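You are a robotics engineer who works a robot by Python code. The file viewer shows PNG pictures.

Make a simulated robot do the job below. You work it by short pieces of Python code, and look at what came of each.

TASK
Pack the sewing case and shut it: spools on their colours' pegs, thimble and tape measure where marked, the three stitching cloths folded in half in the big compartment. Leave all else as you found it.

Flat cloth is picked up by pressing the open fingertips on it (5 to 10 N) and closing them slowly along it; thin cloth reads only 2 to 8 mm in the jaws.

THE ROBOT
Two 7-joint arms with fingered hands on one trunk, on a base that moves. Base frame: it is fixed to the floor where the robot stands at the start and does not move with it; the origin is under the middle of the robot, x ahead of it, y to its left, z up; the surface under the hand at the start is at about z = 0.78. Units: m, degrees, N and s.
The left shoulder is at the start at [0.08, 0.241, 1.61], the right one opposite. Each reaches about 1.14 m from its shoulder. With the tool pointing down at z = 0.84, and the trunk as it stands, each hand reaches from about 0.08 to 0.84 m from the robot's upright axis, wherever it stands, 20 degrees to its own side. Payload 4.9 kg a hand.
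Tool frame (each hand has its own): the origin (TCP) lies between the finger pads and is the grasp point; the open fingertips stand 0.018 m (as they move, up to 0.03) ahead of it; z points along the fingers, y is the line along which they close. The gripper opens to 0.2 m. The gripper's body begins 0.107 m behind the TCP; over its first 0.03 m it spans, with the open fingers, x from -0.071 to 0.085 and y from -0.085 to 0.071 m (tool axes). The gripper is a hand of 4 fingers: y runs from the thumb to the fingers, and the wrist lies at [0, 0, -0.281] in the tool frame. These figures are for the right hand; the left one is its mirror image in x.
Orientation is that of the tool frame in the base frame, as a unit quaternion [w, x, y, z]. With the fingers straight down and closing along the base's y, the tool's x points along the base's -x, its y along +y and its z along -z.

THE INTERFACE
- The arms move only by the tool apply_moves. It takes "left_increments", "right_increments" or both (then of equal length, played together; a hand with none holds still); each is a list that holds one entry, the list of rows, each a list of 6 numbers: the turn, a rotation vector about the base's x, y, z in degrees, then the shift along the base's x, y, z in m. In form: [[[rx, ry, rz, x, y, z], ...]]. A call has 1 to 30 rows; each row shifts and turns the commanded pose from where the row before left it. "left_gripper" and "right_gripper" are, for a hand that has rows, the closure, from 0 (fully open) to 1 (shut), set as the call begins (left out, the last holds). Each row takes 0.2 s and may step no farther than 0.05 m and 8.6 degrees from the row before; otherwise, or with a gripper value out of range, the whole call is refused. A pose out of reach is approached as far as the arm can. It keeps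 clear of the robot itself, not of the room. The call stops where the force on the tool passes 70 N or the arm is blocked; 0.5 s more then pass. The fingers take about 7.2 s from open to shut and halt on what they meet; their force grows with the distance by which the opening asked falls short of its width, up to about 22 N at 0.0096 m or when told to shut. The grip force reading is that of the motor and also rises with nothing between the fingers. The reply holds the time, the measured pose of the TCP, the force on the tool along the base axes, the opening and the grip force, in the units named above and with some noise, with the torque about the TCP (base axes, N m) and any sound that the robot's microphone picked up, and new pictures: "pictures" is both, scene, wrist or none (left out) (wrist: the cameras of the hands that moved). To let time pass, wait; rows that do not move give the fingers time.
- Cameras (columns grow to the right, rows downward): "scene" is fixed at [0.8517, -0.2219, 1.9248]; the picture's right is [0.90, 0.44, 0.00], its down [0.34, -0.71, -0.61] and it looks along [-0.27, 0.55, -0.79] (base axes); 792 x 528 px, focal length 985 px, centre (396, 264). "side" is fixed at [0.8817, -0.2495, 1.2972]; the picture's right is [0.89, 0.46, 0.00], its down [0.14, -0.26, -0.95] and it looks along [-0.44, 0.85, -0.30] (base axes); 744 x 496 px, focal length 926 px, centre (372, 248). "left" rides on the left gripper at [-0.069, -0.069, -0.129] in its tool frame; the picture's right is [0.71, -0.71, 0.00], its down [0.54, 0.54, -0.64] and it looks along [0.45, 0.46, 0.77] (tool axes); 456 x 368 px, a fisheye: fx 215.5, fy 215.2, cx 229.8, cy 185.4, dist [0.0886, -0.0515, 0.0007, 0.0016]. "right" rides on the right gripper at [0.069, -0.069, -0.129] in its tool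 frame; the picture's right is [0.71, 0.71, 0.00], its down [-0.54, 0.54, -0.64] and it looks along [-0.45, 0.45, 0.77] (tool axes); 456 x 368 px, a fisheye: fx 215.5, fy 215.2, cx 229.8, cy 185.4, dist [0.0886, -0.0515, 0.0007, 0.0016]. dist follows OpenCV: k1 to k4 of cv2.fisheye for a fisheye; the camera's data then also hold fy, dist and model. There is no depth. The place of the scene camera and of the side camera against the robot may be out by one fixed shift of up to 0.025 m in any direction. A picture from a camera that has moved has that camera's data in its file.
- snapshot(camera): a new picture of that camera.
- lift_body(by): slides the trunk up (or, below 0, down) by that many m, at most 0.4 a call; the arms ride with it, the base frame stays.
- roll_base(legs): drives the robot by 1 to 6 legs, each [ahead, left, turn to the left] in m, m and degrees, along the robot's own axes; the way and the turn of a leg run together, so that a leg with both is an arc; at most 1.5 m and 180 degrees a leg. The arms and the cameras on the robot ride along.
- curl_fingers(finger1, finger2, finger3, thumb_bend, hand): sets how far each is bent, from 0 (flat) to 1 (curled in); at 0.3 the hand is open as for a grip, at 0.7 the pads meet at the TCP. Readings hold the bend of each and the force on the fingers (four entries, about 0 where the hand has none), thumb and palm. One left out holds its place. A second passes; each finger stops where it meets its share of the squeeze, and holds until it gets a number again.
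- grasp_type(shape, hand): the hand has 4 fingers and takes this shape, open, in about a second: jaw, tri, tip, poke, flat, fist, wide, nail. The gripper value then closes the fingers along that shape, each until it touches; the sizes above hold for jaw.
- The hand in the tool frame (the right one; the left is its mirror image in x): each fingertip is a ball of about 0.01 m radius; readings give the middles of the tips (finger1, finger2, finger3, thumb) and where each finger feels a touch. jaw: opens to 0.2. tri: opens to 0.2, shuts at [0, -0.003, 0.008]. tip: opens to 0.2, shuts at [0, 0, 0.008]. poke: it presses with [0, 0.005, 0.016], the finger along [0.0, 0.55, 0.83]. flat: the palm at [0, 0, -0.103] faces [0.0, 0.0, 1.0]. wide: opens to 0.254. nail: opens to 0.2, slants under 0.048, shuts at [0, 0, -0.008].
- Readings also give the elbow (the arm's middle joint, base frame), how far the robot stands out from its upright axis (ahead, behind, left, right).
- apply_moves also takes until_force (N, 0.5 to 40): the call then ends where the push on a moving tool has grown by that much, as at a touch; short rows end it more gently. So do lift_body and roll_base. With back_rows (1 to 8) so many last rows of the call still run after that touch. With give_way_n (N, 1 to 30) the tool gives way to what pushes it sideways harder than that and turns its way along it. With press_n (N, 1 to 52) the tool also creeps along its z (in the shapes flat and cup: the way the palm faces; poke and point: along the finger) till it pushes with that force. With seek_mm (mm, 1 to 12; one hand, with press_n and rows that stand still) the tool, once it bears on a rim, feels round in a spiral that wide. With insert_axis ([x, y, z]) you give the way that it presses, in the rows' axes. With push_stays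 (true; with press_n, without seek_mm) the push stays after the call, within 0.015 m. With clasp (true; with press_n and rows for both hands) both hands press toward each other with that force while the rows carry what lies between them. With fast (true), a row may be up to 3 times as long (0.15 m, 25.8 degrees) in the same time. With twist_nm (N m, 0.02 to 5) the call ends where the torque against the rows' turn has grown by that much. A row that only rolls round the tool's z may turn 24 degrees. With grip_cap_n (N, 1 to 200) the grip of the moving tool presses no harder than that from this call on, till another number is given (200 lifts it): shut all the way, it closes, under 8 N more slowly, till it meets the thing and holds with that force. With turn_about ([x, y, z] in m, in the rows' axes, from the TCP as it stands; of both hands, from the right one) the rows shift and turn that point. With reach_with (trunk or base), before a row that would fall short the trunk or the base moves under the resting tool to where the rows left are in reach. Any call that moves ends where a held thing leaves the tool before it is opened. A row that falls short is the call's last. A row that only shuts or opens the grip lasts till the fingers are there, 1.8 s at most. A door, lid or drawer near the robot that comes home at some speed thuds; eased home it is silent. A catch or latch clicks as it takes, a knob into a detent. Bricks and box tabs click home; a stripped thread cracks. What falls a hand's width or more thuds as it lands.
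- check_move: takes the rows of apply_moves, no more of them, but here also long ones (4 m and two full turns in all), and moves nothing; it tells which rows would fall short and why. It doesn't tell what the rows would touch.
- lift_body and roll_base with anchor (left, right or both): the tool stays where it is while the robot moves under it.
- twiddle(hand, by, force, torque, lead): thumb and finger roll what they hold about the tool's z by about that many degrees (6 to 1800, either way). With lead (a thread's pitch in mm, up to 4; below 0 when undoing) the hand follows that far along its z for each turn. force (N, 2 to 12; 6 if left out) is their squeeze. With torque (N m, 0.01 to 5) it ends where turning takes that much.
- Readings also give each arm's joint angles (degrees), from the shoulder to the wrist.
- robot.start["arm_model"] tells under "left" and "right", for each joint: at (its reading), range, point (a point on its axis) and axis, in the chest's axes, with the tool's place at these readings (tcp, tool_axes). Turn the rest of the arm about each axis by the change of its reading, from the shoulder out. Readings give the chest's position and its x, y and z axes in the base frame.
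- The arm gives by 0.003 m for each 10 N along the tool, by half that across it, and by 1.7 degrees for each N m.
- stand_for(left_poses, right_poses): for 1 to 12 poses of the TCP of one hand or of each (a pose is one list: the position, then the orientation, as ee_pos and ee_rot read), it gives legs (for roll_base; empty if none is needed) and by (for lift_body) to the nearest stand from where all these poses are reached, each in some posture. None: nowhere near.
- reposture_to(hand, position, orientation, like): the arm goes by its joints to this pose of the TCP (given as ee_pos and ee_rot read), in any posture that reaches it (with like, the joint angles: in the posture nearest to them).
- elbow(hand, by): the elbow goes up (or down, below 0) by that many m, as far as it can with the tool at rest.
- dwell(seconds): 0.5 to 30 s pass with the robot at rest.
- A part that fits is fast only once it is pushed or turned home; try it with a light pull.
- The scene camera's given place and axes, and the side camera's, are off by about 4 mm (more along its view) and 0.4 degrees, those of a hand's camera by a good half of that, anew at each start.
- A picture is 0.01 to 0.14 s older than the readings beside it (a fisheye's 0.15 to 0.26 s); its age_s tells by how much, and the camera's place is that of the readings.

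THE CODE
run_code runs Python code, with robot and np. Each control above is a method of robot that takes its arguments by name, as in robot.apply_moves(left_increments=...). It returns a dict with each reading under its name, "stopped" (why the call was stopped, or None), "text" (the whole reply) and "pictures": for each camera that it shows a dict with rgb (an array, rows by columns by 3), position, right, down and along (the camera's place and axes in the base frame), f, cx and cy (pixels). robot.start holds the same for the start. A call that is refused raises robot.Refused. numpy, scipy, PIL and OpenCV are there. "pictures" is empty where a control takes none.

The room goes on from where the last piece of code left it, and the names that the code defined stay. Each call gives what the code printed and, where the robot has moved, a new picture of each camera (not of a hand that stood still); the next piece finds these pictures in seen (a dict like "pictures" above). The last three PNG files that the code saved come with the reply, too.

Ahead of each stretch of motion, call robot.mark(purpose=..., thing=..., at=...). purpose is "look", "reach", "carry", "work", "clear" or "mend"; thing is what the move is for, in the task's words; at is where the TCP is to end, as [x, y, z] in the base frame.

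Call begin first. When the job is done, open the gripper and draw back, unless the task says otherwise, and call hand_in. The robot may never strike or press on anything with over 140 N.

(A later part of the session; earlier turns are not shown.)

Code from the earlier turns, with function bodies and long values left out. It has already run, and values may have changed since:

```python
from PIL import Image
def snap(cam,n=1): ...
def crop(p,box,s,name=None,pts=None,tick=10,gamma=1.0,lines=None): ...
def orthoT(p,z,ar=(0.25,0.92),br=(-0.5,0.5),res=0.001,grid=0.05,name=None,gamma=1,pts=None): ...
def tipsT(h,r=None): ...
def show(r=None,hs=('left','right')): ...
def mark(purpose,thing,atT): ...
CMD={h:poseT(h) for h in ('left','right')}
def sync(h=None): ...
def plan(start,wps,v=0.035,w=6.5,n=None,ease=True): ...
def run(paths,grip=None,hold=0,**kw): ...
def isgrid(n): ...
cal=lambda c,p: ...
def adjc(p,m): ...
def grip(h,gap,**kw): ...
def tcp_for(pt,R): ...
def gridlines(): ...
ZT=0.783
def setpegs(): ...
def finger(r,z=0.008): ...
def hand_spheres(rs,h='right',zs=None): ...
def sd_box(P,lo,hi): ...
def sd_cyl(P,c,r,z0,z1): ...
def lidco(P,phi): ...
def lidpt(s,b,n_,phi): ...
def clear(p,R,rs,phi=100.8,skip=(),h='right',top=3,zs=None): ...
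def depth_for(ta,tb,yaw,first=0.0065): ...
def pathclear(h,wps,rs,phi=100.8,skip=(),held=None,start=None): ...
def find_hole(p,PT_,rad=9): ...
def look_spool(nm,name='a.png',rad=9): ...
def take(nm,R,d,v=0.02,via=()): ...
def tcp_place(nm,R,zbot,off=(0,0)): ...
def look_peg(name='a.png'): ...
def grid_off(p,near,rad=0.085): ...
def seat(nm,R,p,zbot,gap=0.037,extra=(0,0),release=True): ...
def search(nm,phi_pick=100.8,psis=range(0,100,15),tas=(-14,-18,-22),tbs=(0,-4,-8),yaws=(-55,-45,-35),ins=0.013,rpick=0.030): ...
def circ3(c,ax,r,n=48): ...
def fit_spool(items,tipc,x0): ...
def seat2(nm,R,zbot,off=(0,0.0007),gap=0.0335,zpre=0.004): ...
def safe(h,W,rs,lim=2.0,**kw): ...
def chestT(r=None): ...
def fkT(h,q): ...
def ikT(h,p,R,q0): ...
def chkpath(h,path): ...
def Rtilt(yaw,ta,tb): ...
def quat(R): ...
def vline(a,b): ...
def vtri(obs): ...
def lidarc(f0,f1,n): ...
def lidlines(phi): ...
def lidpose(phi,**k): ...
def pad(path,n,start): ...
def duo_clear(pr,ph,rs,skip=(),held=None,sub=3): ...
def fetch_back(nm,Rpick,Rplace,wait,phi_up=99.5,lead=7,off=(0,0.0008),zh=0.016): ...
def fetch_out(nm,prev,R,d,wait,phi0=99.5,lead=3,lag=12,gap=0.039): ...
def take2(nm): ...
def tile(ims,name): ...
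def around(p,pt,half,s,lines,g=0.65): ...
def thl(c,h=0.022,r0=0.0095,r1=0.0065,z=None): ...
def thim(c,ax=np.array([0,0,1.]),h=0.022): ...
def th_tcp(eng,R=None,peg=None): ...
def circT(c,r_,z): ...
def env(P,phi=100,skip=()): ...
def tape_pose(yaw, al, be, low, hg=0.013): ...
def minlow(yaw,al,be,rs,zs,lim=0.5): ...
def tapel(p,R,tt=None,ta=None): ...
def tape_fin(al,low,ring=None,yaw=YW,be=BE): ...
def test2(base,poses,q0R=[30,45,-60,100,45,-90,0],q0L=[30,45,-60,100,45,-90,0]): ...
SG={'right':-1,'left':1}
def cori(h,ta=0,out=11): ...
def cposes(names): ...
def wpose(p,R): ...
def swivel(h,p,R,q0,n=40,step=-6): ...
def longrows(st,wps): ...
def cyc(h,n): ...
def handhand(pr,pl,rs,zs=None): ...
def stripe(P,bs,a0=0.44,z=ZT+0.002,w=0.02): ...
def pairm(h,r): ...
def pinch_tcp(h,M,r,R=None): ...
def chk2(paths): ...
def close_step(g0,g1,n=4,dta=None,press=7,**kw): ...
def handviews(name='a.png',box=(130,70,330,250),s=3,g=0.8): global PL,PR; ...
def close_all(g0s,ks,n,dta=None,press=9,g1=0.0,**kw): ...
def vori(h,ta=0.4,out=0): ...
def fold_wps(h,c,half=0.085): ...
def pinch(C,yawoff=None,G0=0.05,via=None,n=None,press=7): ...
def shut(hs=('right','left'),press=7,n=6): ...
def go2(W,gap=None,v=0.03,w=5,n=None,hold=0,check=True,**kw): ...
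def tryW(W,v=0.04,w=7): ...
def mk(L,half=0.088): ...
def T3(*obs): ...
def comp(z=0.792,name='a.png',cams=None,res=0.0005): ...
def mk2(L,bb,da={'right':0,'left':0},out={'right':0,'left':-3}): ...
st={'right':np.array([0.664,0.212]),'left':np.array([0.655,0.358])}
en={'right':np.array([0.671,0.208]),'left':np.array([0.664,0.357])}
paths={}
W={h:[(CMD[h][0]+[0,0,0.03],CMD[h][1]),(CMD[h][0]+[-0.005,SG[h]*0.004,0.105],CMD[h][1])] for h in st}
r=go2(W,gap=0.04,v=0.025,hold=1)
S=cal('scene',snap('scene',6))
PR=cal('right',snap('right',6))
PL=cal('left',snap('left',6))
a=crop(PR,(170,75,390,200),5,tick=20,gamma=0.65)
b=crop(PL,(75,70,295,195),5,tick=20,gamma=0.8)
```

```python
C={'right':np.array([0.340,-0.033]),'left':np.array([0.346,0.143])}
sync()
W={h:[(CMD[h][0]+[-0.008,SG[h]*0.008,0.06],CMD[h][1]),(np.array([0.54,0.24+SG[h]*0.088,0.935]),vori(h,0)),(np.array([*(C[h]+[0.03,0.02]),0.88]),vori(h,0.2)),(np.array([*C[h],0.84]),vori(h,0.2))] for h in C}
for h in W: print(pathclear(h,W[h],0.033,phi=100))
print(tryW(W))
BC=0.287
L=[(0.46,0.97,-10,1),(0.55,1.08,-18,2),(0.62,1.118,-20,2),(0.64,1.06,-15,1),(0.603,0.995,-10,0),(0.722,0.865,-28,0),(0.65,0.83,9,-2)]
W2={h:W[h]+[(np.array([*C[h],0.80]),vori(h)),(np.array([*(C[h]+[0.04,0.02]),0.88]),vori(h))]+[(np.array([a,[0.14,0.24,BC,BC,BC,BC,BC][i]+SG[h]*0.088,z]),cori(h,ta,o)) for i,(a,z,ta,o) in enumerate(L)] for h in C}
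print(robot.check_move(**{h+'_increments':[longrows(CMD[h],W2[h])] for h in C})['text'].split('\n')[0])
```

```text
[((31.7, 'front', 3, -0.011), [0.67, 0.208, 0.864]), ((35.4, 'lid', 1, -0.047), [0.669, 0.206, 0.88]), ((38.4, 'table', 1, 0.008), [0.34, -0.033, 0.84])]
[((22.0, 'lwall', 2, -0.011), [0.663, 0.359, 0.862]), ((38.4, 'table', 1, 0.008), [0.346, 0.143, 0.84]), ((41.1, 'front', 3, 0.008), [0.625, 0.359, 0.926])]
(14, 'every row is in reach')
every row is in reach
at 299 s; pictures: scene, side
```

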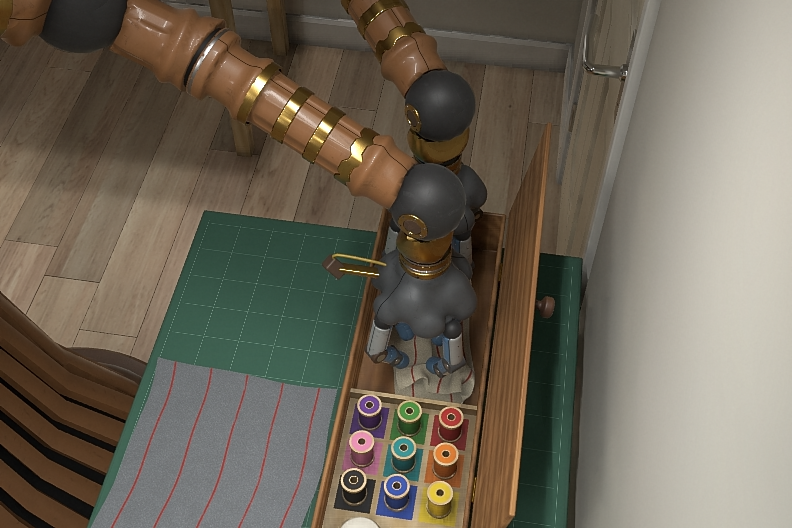

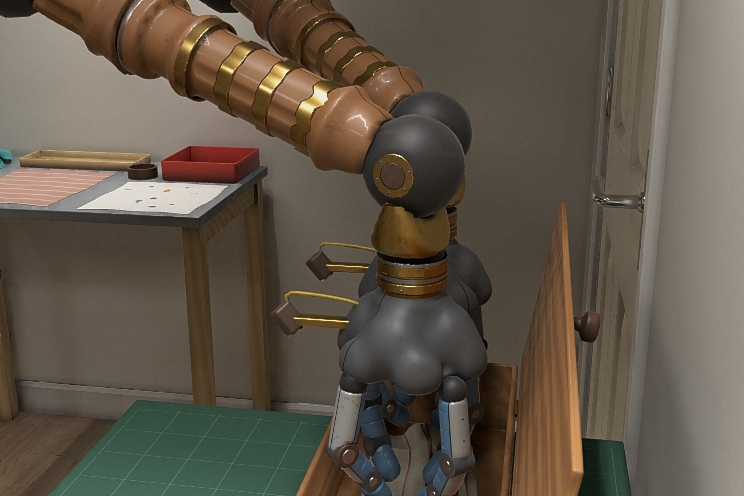

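```python
mark('reach','gray stitching cloth',[*C['right'],0.80])
r=go2(W,gap=0.046,v=0.035,hold=1)
S=cal('scene',snap('scene',6)); D_=cal('side',snap('side',6)); PR=cal('right',snap('right',4)); PL=cal('left',snap('left',4))
tp_=[C[h]+np.array([i,j])*0.0233 for h in C for i in (-1,1) for j in (-1,1)]
Image.fromarray(np.vstack([orthoT(P,ZT+0.002,(0.28,0.42),(-0.13,0.22),0.0003,0.02,pts=tp_) for P in (PR,PL)])).save('a.png')
orthoT(S,0.797,(0.57,0.77),(0.12,0.45),0.0003,0.02,name='b.png',gamma=0.8);
```

```text
t 303.3 stopped None base [-0.0447, 0.1651, 22.6] chest z 1.5302 
  left [0.3455 0.1424 0.8404] zax [-0.004  0.001 -1.   ] F [-0.3  0.1 -0.1] gap 0.0468 gf 0.1 ff [0.0, 0.0, 0.1, 0.0, 0.0, 0.1] q [  28.   43. -119.  108.   37.  -85.   45.] elb [0.32 0.55 1.19]
  right [ 0.3396 -0.0329  0.8402] zax [-0.003 -0.001 -1.   ] F [-1.   0.  -0.5] gap 0.0458 gf 0.1 ff [0.1, 0.0, 0.0, 0.0, 0.0, 0.1] q [ -89.   54.  144.  125.  -29.  -78. -101.] elb [0.1  0.28 1.24]
at 303 s; pictures: scene, right, left, side, a.png, b.png
```

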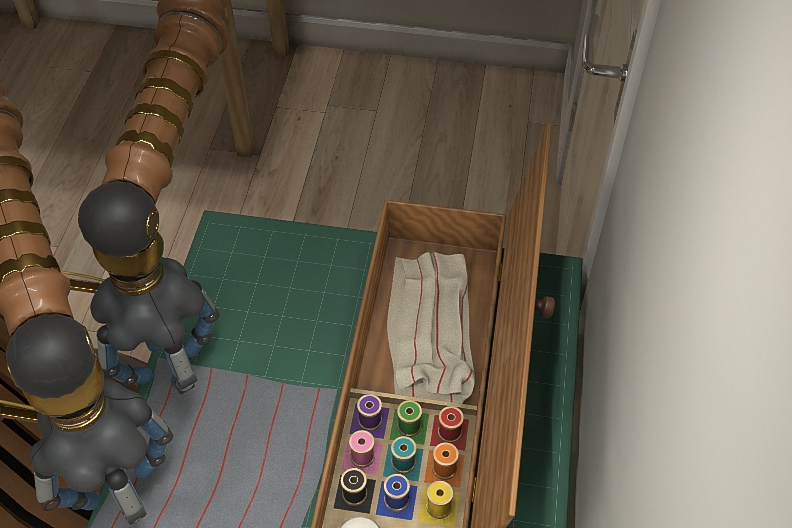

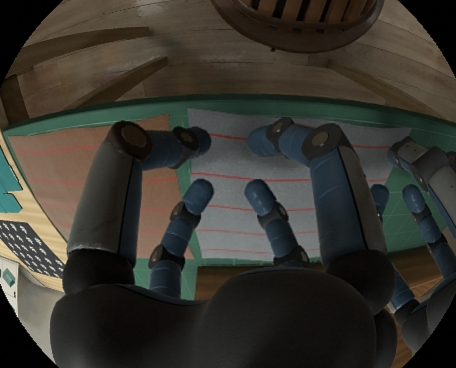

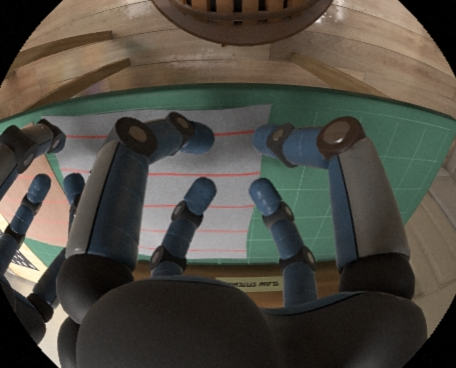

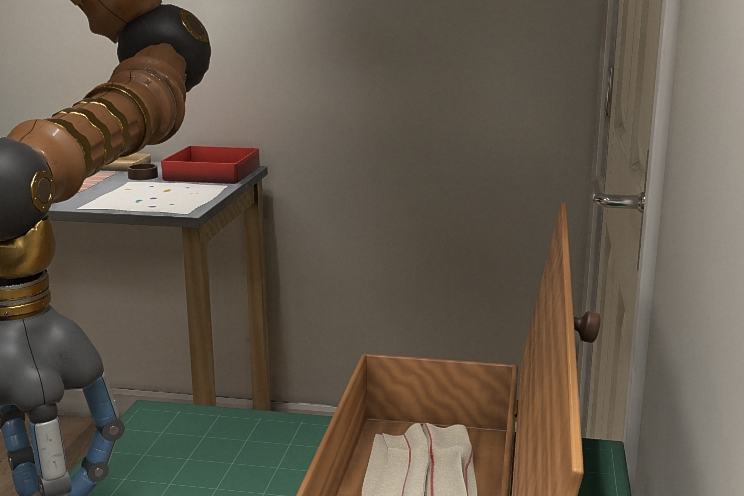

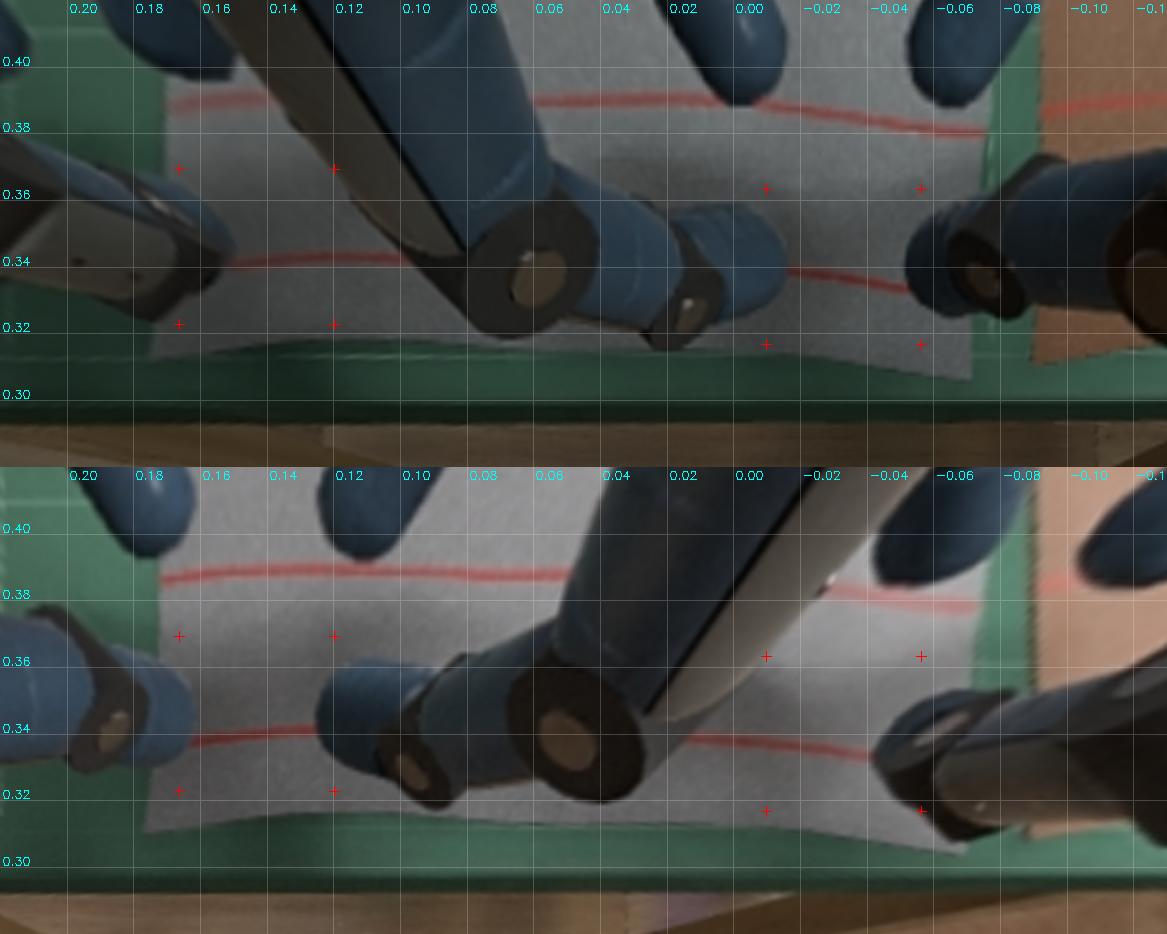

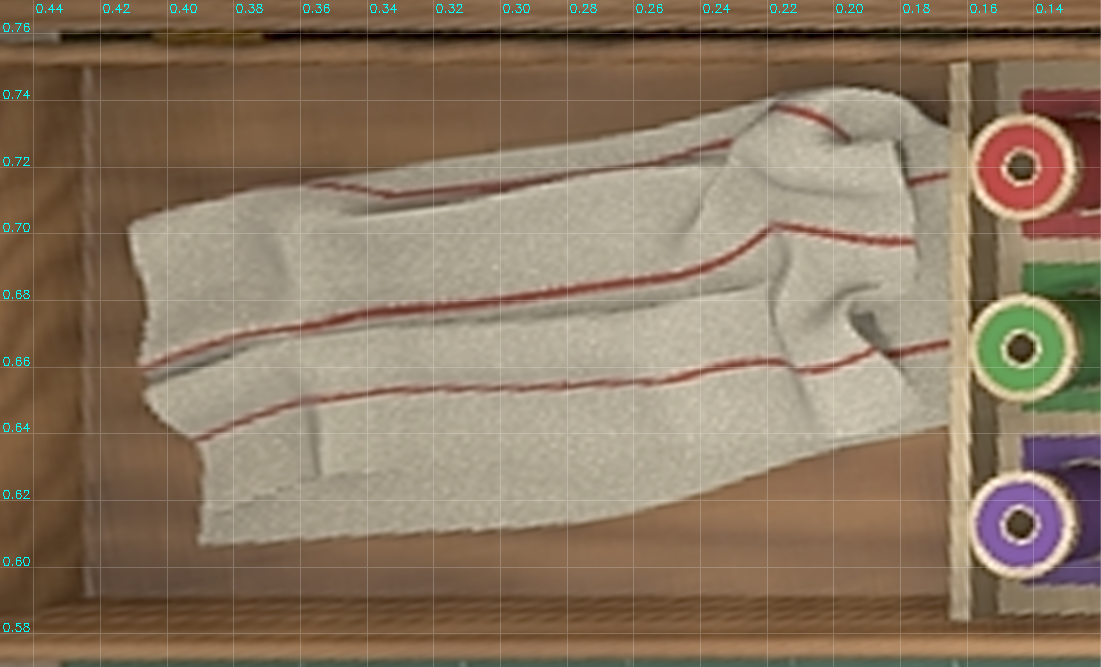

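```python
C={'right':np.array([0.342,-0.037]),'left':np.array([0.347,0.140])}
def corner_pinch(C,name):
    W={h:[(np.array([*C[h],0.815]),vori(h,0.2)),(np.array([*C[h],0.8012]),vori(h,0.2))] for h in C}
    r=go2(W,v=0.016)
    if r['stopped']: return r
    r=run({h:[CMD[h]]*4 for h in C},press_n=8); show(r)
    for h in C: print(np.round(tipsT(h),4).tolist())
    mark('work',name,CMD['right'][0])
    r=run({h:[CMD[h]]*2 for h in C},{h:0.0 for h in C},press_n=8,grip_cap_n=6); show(r)
    for h in C: print(r[h+'_fingertips'])
    return r
r=corner_pinch(C,'gray stitching cloth')
handviews(box=(150,90,310,240),s=4)
```

```text
t 304.4 stopped None base [-0.0447, 0.1651, 22.6] chest z 1.5302 
  left [0.3469 0.1406 0.8011] zax [-0.004  0.001 -1.   ] F [-0.5  0.8  0.1] gap 0.0468 gf 0.0 ff [0.1, 0.0, 0.1, 0.0, 0.1, 0.1] q [  27.   41. -120.  103.   36.  -81.   43.] elb [0.31 0.54 1.18]
  right [ 0.3413 -0.0369  0.8012] zax [-0.003 -0.001 -1.   ] F [-0.4  0.   3.1] gap 0.0458 gf 0.1 ff [0.0, 0.1, 0.0, 0.1, 0.0, 0.1] q [ -89.   52.  146.  119.  -27.  -75. -100.] elb [0.1  0.27 1.23]
t 305.6 stopped None base [-0.0447, 0.1651, 22.6] chest z 1.5304 
  left [0.3467 0.1404 0.8   ] zax [-0.004  0.001 -1.   ] F [-1.   0.9 10. ] gap 0.0456 gf 0.1 ff [0.0, 0.0, 0.0, 0.0, 0.1, 0.1] q [  27.   41. -120.  102.   35.  -81.   43.] elb [0.31 0.54 1.18]
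  right [ 0.3414 -0.0373  0.8   ] zax [-0.005 -0.004 -1.   ] F [-0.3 -0.1  8. ] gap 0.0462 gf 0.0 ff [0.0, 0.0, 0.0, 0.1, 0.0, 0.0] q [ -89.   52.  146.  119.  -27.  -75. -100.] elb [0.1  0.27 1.23]
[[0.3179, -0.0149, 0.7914], [0.3649, -0.0138, 0.7913], [0.3646, -0.0609, 0.7921], [0.3188, -0.0607, 0.7924]]
[[0.3231, 0.1171, 0.792], [0.3697, 0.117, 0.7916], [0.3693, 0.1637, 0.7916], [0.324, 0.1634, 0.7917]]
t 308.7 stopped None base [-0.0447, 0.1651, 22.6] chest z 1.5303 
  left [0.3455 0.1412 0.7978] zax [-0.007  0.011 -1.   ] F [-2.1  4.4  9.4] gap 0.0281 gf 6.2 ff [0.0, 0.0, 0.0, 0.0, 0.0, 0.0] q [  27.   41. -120.  102.   36.  -81.   43.] elb [0.31 0.54 1.18]
  right [ 0.3408 -0.0381  0.7973] zax [-0.004 -0.007 -1.   ] F [-0.4 -2.3  7.3] gap 0.0244 gf 5.9 ff [0.0, 0.0, 0.0, 0.0, 0.0, 0.1] q [ -89.   52.  146.  119.  -28.  -74. -100.] elb [0.1  0.27 1.23]
[[0.0174, 0.0, 0.0038], [0.0019, 0.0062, 0.0044], [-0.0133, 0.0, 0.0061], [0.0007, -0.0209, 0.0057]]
[[-0.0143, -0.0012, 0.0062], [0.0009, 0.0039, 0.0044], [0.0193, 0.0001, 0.0052], [0.0002, -0.0254, 0.0061]]
at 309 s; pictures: scene, right, left, side, a.png
```

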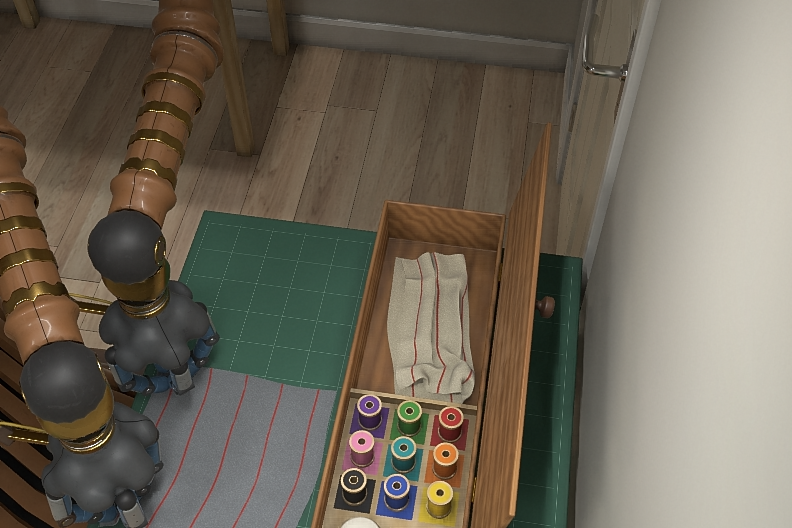

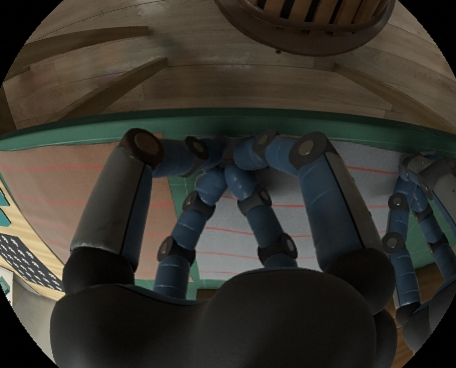

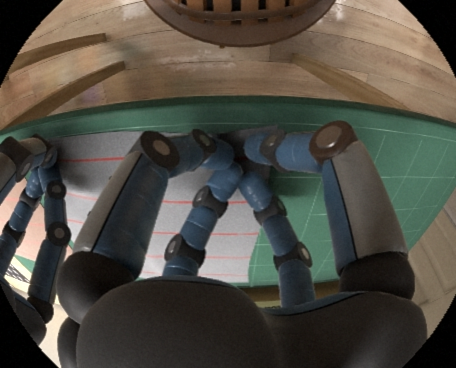

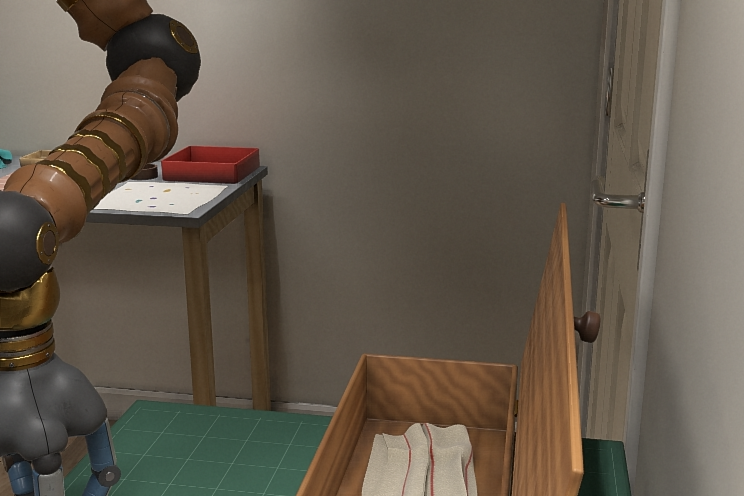

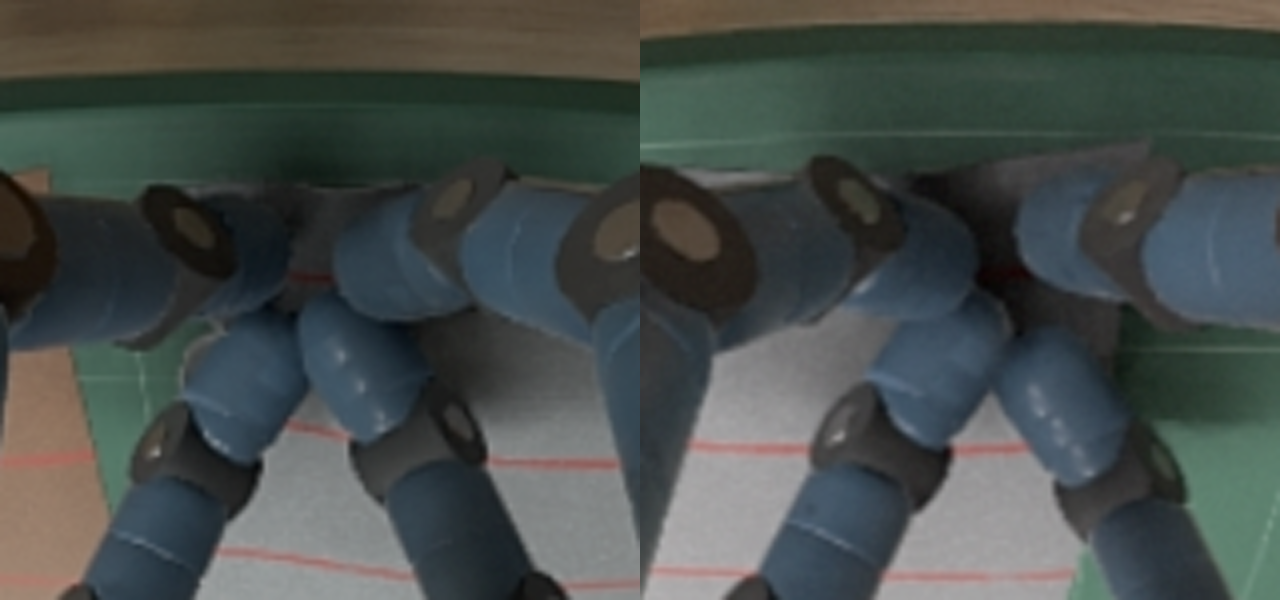

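```python
sync()
r=run({h:[CMD[h]]*3 for h in C},{h:0.0 for h in C},press_n=8,grip_cap_n=200); show(r)
for h in C: print(r[h+'_fingertips'])
handviews(box=(150,90,310,240),s=4)
```

```text
t 309.8 stopped stopped in row 3 (left hand): the held thing left the tool; the commanded pose is now the measured one base [-0.0446, 0.1651, 22.6] chest z 1.5304 
  left [0.3467 0.1405 0.799 ] zax [-0.003  0.003 -1.   ] F [-0.7  1.8  9.9] gap 0.0147 gf 0.0 ff [0.1, 0.1, 0.0, 0.0, 0.0, 0.1] q [  27.   41. -120.  102.   35.  -81.   43.] elb [0.31 0.54 1.18]
  right [ 0.3418 -0.0376  0.7963] zax [-0.005 -0.004 -1.   ] F [-0.3 -1.7  0.8] gap 0.0216 gf 22.1 ff [0.0, 0.1, 0.0, 0.1, 0.0, 0.1] q [ -89.   51.  146.  118.  -27.  -74. -100.] elb [0.1  0.27 1.23]
[[0.0139, -0.0034, 0.0029], [0.0015, 0.0029, 0.0024], [-0.0097, -0.0028, 0.0033], [0.0002, -0.0132, 0.0018]]
[[-0.0131, -0.003, 0.0072], [0.0037, -0.0017, 0.0062], [0.0196, -0.0009, 0.008], [0.0003, -0.0186, 0.0072]]
at 310 s; pictures: scene, left, side, a.png
```

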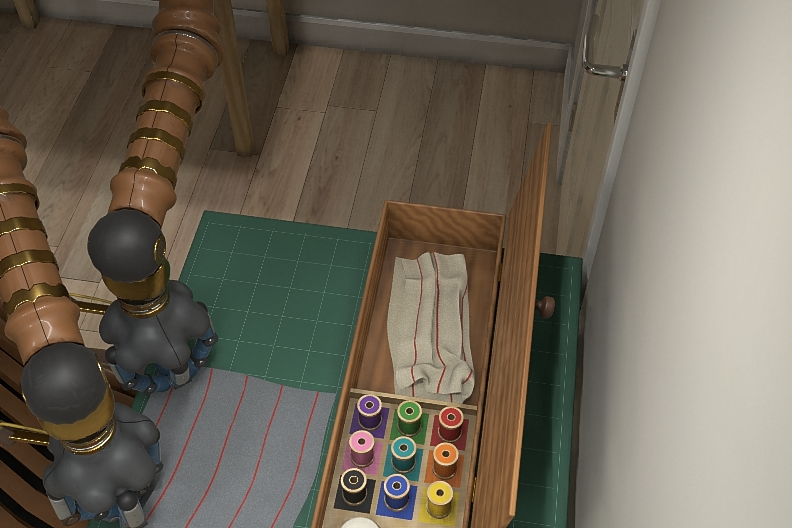

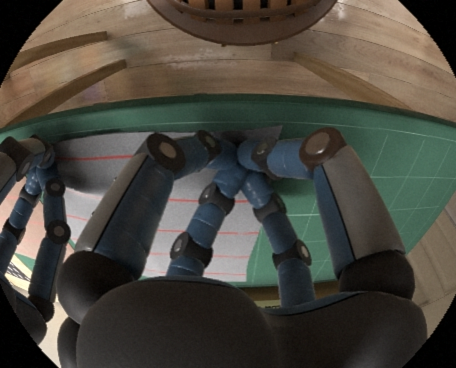

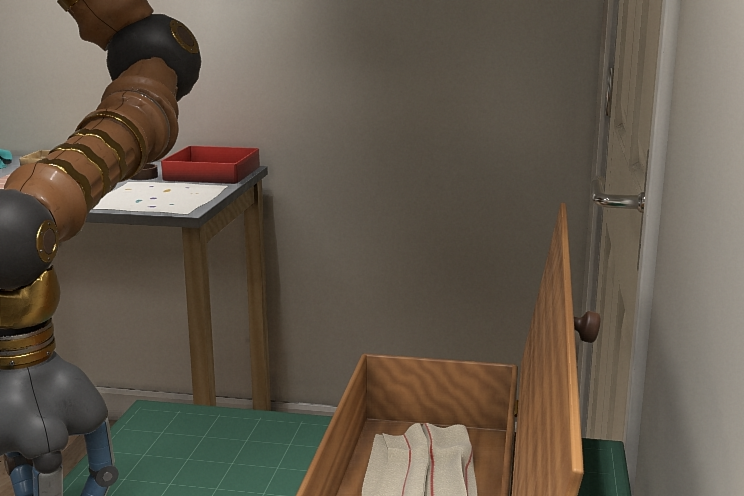

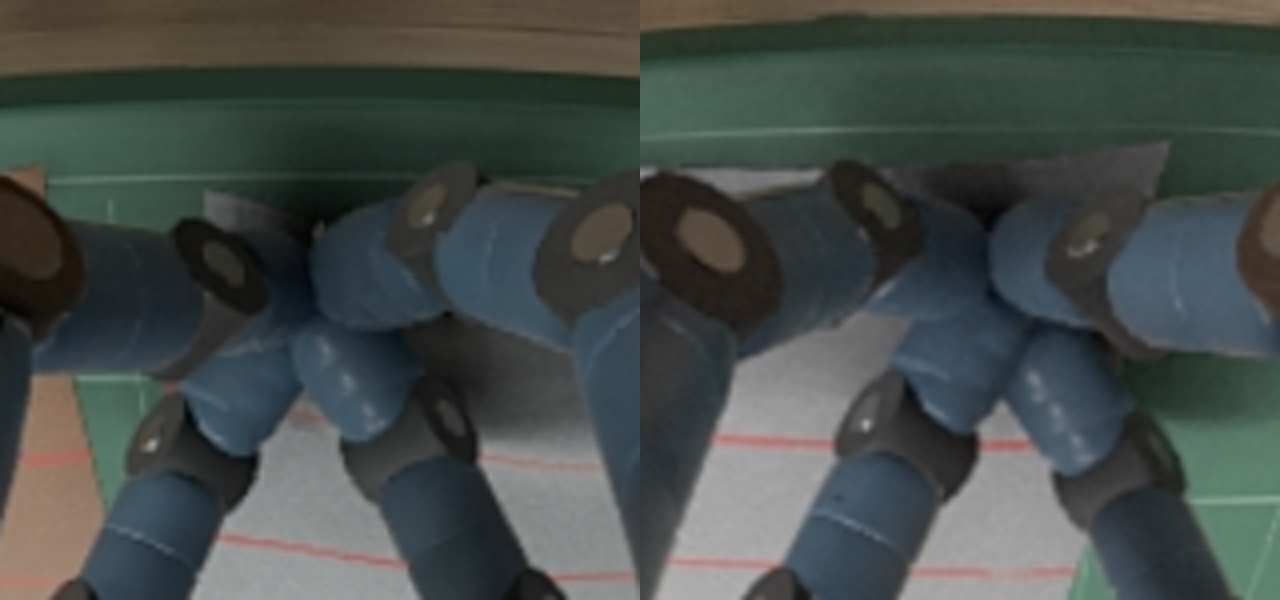

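```python
def repinch(h,c,name,out=5,G=0.052,press=8,ta=0.2):
    sync(); p0,R0=CMD[h]; R=vori(h,ta,out); r0=G/2+0.01
    Mm=np.array([c[0],c[1]+SG[h]*r0*0.707,0.7935]); p,_=pinch_tcp(h,Mm,r0,R)
    mark('mend',name,p)
    r=run({h:[(p0+[0,0,0.006],R0),(p0+[0,0,0.014],R0)]})
    sync(h); r=run({h:plan(CMD[h],[(p+[0,0,0.008],R),(p,R)],n=6)},{h:G}); show(r,(h,))
    r=run({h:[CMD[h]]*4},press_n=press); show(r,(h,)); print(np.round(tipsT(h),4).tolist())
    return r
r=repinch('left',np.array([0.347,0.139]),'gray stitching cloth')
handviews('a.png',box=(150,90,310,240),s=4)
h='left'; mark('work','gray stitching cloth',CMD[h][0]); p,R=CMD[h]
r=run({h:[(p+[0,0,-0.0003*i],R) for i in range(1,4)]},{h:0.0},press_n=8,grip_cap_n=7); show(r,(h,)); print(r[h+'_fingertips'])
handviews('b.png',box=(150,90,310,240),s=4)
```

```text
t 312.4 stopped None base [-0.0447, 0.1651, 22.6] chest z 1.5302 
  left [0.3471 0.1398 0.8038] zax [-0.004 -0.083 -0.997] F [-0.4 -1.3 -1.1] gap 0.0525 gf 0.1 ff [0.1, 0.0, 0.1, 0.1, 0.1, 0.1] q [  32.   42. -122.  105.   35.  -76.   42.] elb [0.3  0.56 1.18]
t 313.4 stopped None base [-0.0447, 0.1651, 22.6] chest z 1.5302 
  left [0.3473 0.1395 0.8017] zax [-0.003 -0.077 -0.997] F [-0.5  1.   7. ] gap 0.0523 gf 0.1 ff [0.1, 0.0, 0.1, 0.0, 0.1, 0.1] q [  31.   42. -122.  104.   35.  -77.   42.] elb [0.3  0.56 1.18]
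[[0.3225, 0.1137, 0.7962], [0.3733, 0.1139, 0.7953], [0.3729, 0.1646, 0.7918], [0.3223, 0.1634, 0.7916]]
t 316.8 stopped stopped in row 3 (left hand): the held thing left the tool; the commanded pose is now the measured one base [-0.0447, 0.1651, 22.6] chest z 1.5301 
  left [0.3467 0.1385 0.8022] zax [-0.003 -0.087 -0.996] F [0.1 1.1 3.5] gap 0.0181 gf 0.0 ff [0.0, 0.0, 0.0, 0.1, 0.0, 0.0] q [  32.   42. -122.  105.   35.  -76.   42.] elb [0.3  0.56 1.18]
[[-0.0058, -0.0052, 0.0111], [0.0044, 0.0046, 0.011], [0.0263, 0.0003, 0.0079], [0.0003, -0.0264, 0.0077]]
at 318 s; pictures: scene, left, side, a.png, b.png
```

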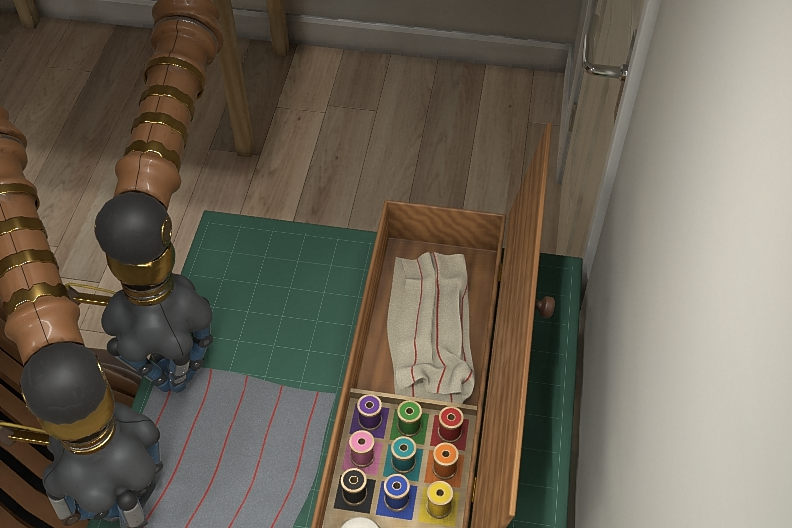

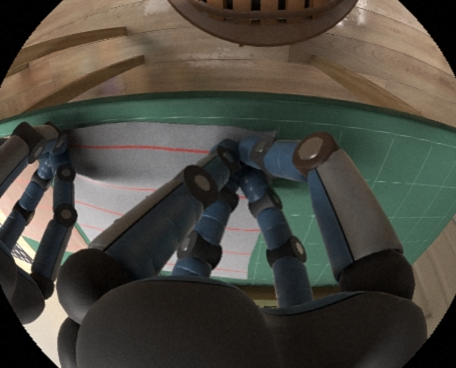

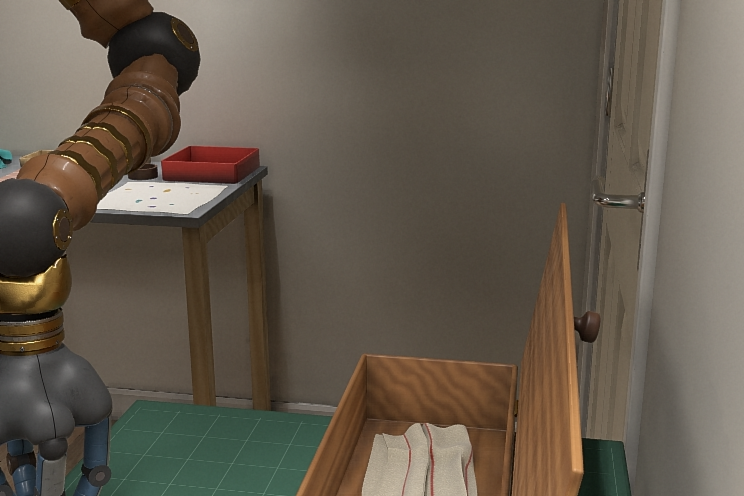

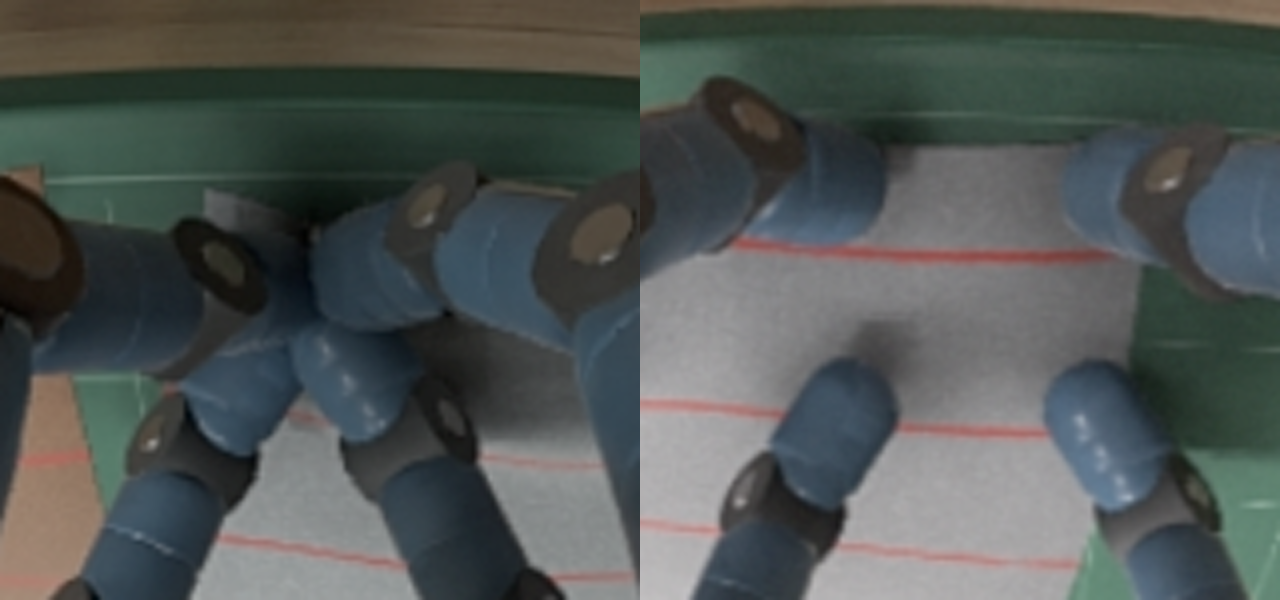

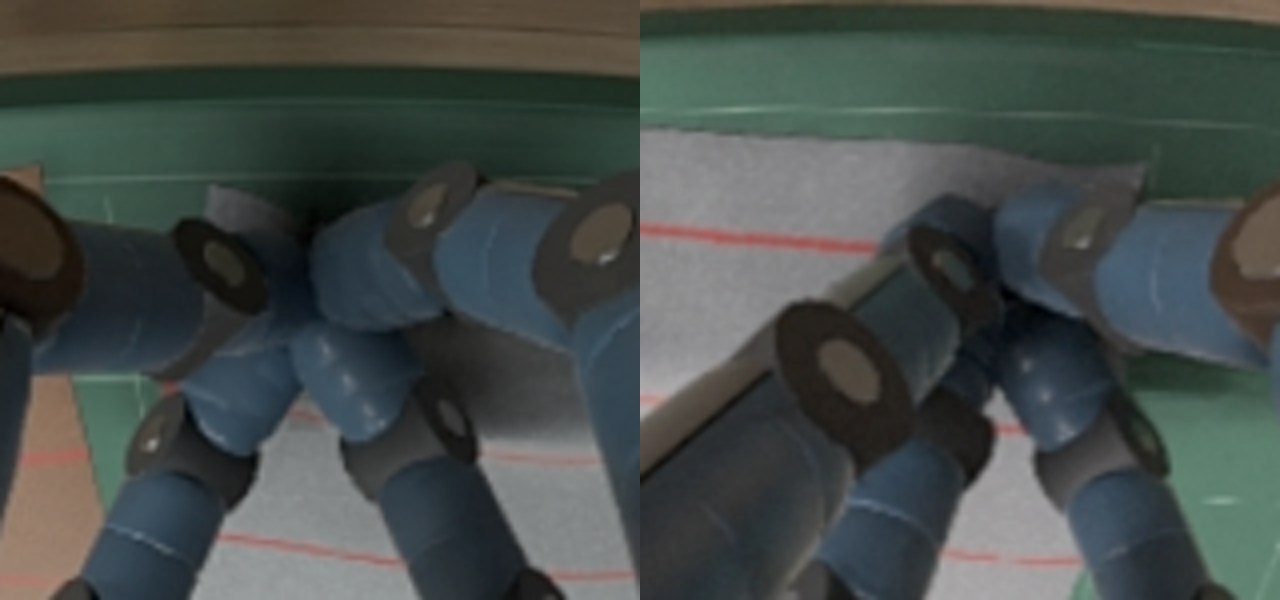

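```python
h='left'
r=repinch('left',np.array([0.349,0.138]),'gray stitching cloth',out=0,G=0.05,press=12,ta=0)
handviews('a.png',box=(150,90,310,240),s=4)
mark('work','gray stitching cloth',CMD[h][0]+[0,0,-0.007]); p,R=CMD[h]
r=run({h:[(p+[0,0,-0.0013*i],R) for i in range(1,8)]},{h:0.0},press_n=13,grip_cap_n=200); show(r,(h,)); print(r[h+'_fingertips'])
handviews('b.png',box=(150,90,310,240),s=4)
```

```text
t 320.4 stopped None base [-0.0447, 0.1651, 22.6] chest z 1.5302 
  left [0.3493 0.1381 0.8019] zax [-0.005 -0.003 -1.   ] F [ 0.   0.7 -0.4] gap 0.0504 gf 0.1 ff [0.0, 0.0, 0.1, 0.1, 0.0, 0.0] q [  27.   41. -119.  102.   35.  -81.   42.] elb [0.31 0.54 1.18]
t 321.6 stopped None base [-0.0447, 0.1651, 22.6] chest z 1.5302 
  left [0.3492 0.1381 0.7998] zax [-0.008 -0.    -1.   ] F [-0.9  3.5 12.6] gap 0.0512 gf 0.0 ff [0.0, 0.1, 0.0, 0.1, 0.1, 0.1] q [  27.   40. -119.  102.   35.  -81.   42.] elb [0.31 0.54 1.18]
[[0.325, 0.1128, 0.7918], [0.3741, 0.113, 0.7912], [0.374, 0.163, 0.7917], [0.3249, 0.1636, 0.7921]]
t 323.4 stopped stopped in row 7 (left hand): the held thing left the tool; the commanded pose is now the measured one base [-0.0446, 0.165, 22.6] chest z 1.5305 
  left [0.3502 0.1373 0.7975] zax [-0.005 -0.005 -1.   ] F [ 1.8 -0.7 11.7] gap 0.0281 gf 0.1 ff [0.0, 0.0, 0.0, 0.0, 0.0, 0.1] q [  27.   40. -119.  102.   35.  -81.   42.] elb [0.31 0.54 1.18]
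[[-0.0185, -0.0012, 0.0057], [0.0, 0.0138, 0.0064], [0.0197, -0.0006, 0.0058], [0.0004, -0.0213, 0.0065]]
at 323 s; pictures: scene, left, side, a.png, b.png
```

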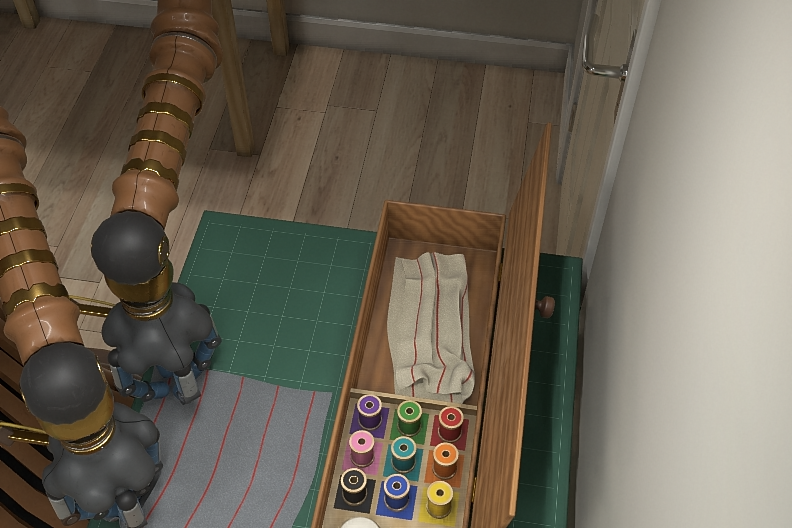

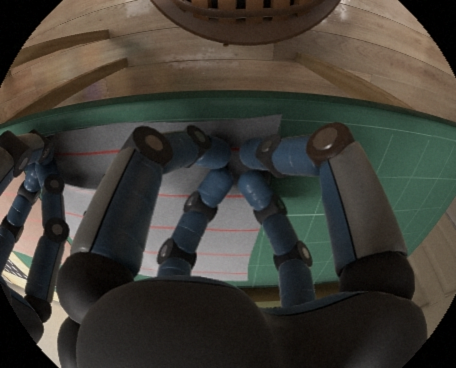

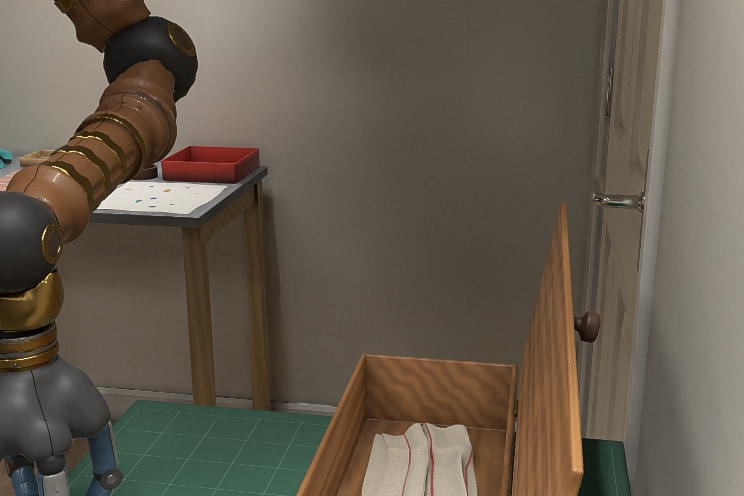

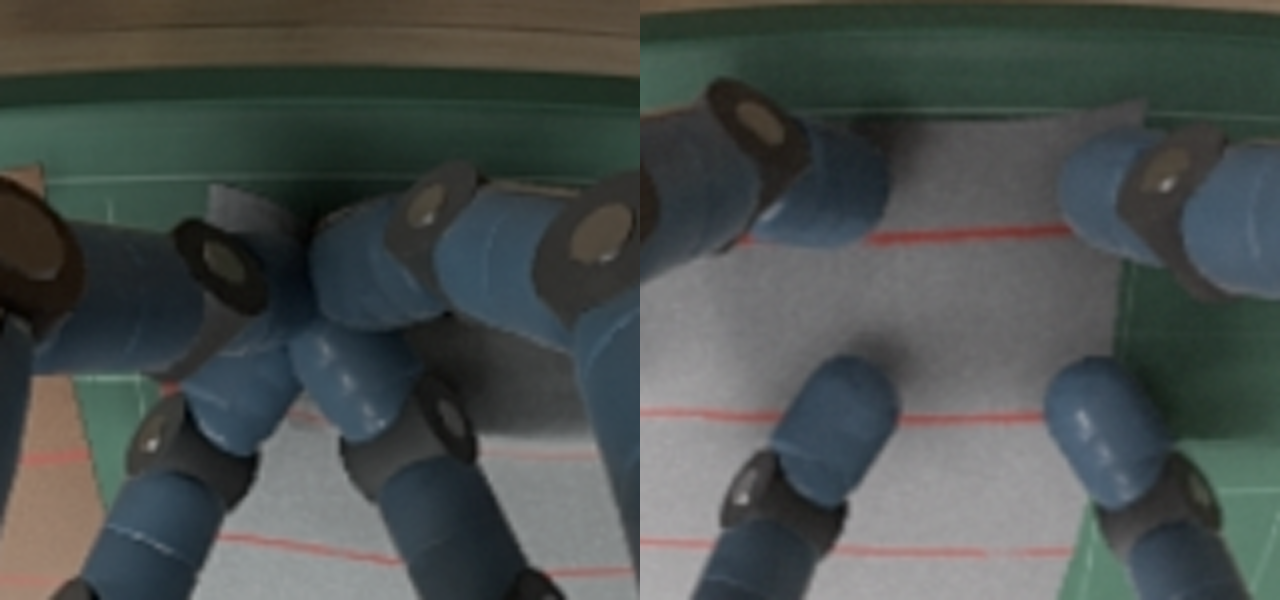

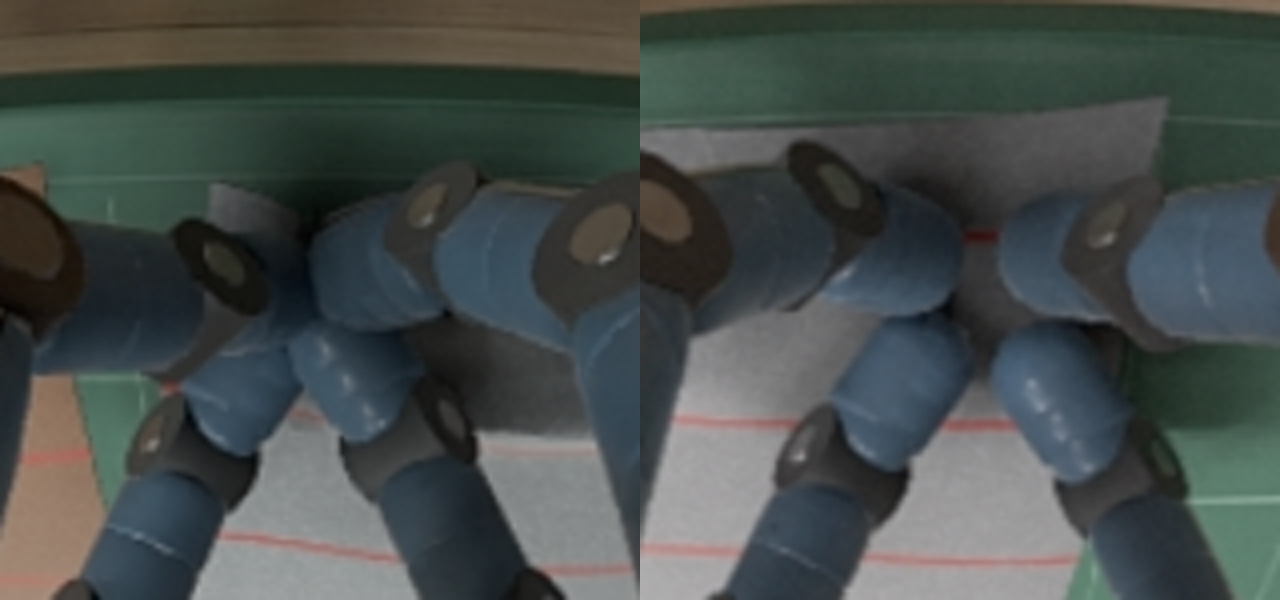

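```python
h='left'
PL=cal('left',snap('left',3)); orthoT(PL,ZT+0.002,(0.28,0.42),(0.08,0.22),0.0003,0.02,name='c.png')
G=0.056
r=repinch('left',np.array([0.3485,0.159-0.707*(G/2+0.01)]),'gray stitching cloth',out=9,G=G,press=8,ta=0)
handviews('a.png',box=(150,90,310,240),s=4)
mark('work','gray stitching cloth',CMD[h][0]+[0,0.012,-0.002])
r=close_all({h:G},{h:5},7,press=8,g1=0.024,grip_cap_n=7)
handviews('b.png',box=(150,90,310,240),s=4)
```

```text
t 325.9 stopped None base [-0.0447, 0.1651, 22.6] chest z 1.5302 
  left [0.3478 0.1335 0.8063] zax [-0.002 -0.157 -0.988] F [ 0.3 -0.2 -1.3] gap 0.0567 gf 0.1 ff [0.0, 0.0, 0.1, 0.1, 0.1, 0.0] q [  35.   42. -124.  106.   35.  -72.   40.] elb [0.29 0.58 1.18]
t 326.8 stopped None base [-0.0447, 0.1651, 22.6] chest z 1.5303 
  left [0.3475 0.1336 0.8036] zax [-0.005 -0.149 -0.989] F [-0.4  2.3  9.2] gap 0.0565 gf 0.2 ff [0.0, 0.0, 0.0, 0.0, 0.6, 0.0] q [  35.   41. -124.  105.   35.  -73.   40.] elb [0.29 0.57 1.18]
[[0.3215, 0.1057, 0.7997], [0.3743, 0.1065, 0.7995], [0.3747, 0.1583, 0.7921], [0.3209, 0.1589, 0.7915]]
t 328.6 stopped None base [-0.0447, 0.1651, 22.6] chest z 1.5303 
  left [0.3468 0.1432 0.7977] zax [-0.008 -0.154 -0.988] F [-3.   0.3  9. ] gap 0.0342 gf 7.1 ff [0.0, 0.0, 0.0, 0.1, 0.2, 0.1] q [  36.   42. -125.  105.   35.  -71.   40.] elb [0.29 0.58 1.18]
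  right [ 0.3417 -0.0377  0.7971] zax [-0.002 -0.003 -1.   ] F [-1.3  1.2  1.3] gap 0.0214 gf 22.0 ff [0.0, 0.0, 0.0, 0.0, 0.0, 0.0] q [ -88.   51.  146.  119.  -27.  -74. -100.] elb [0.1  0.27 1.22]
left [[-0.0158, -0.0004, 0.0031], [-0.0001, 0.0173, 0.0031], [0.0166, 0.0, 0.0044], [-0.0001, -0.0184, 0.0047]] [[0.3585, 0.1541, 0.7914], [0.3336, 0.1552, 0.7912]] None
at 329 s; pictures: scene, left, side, c.png, a.png, b.png
```

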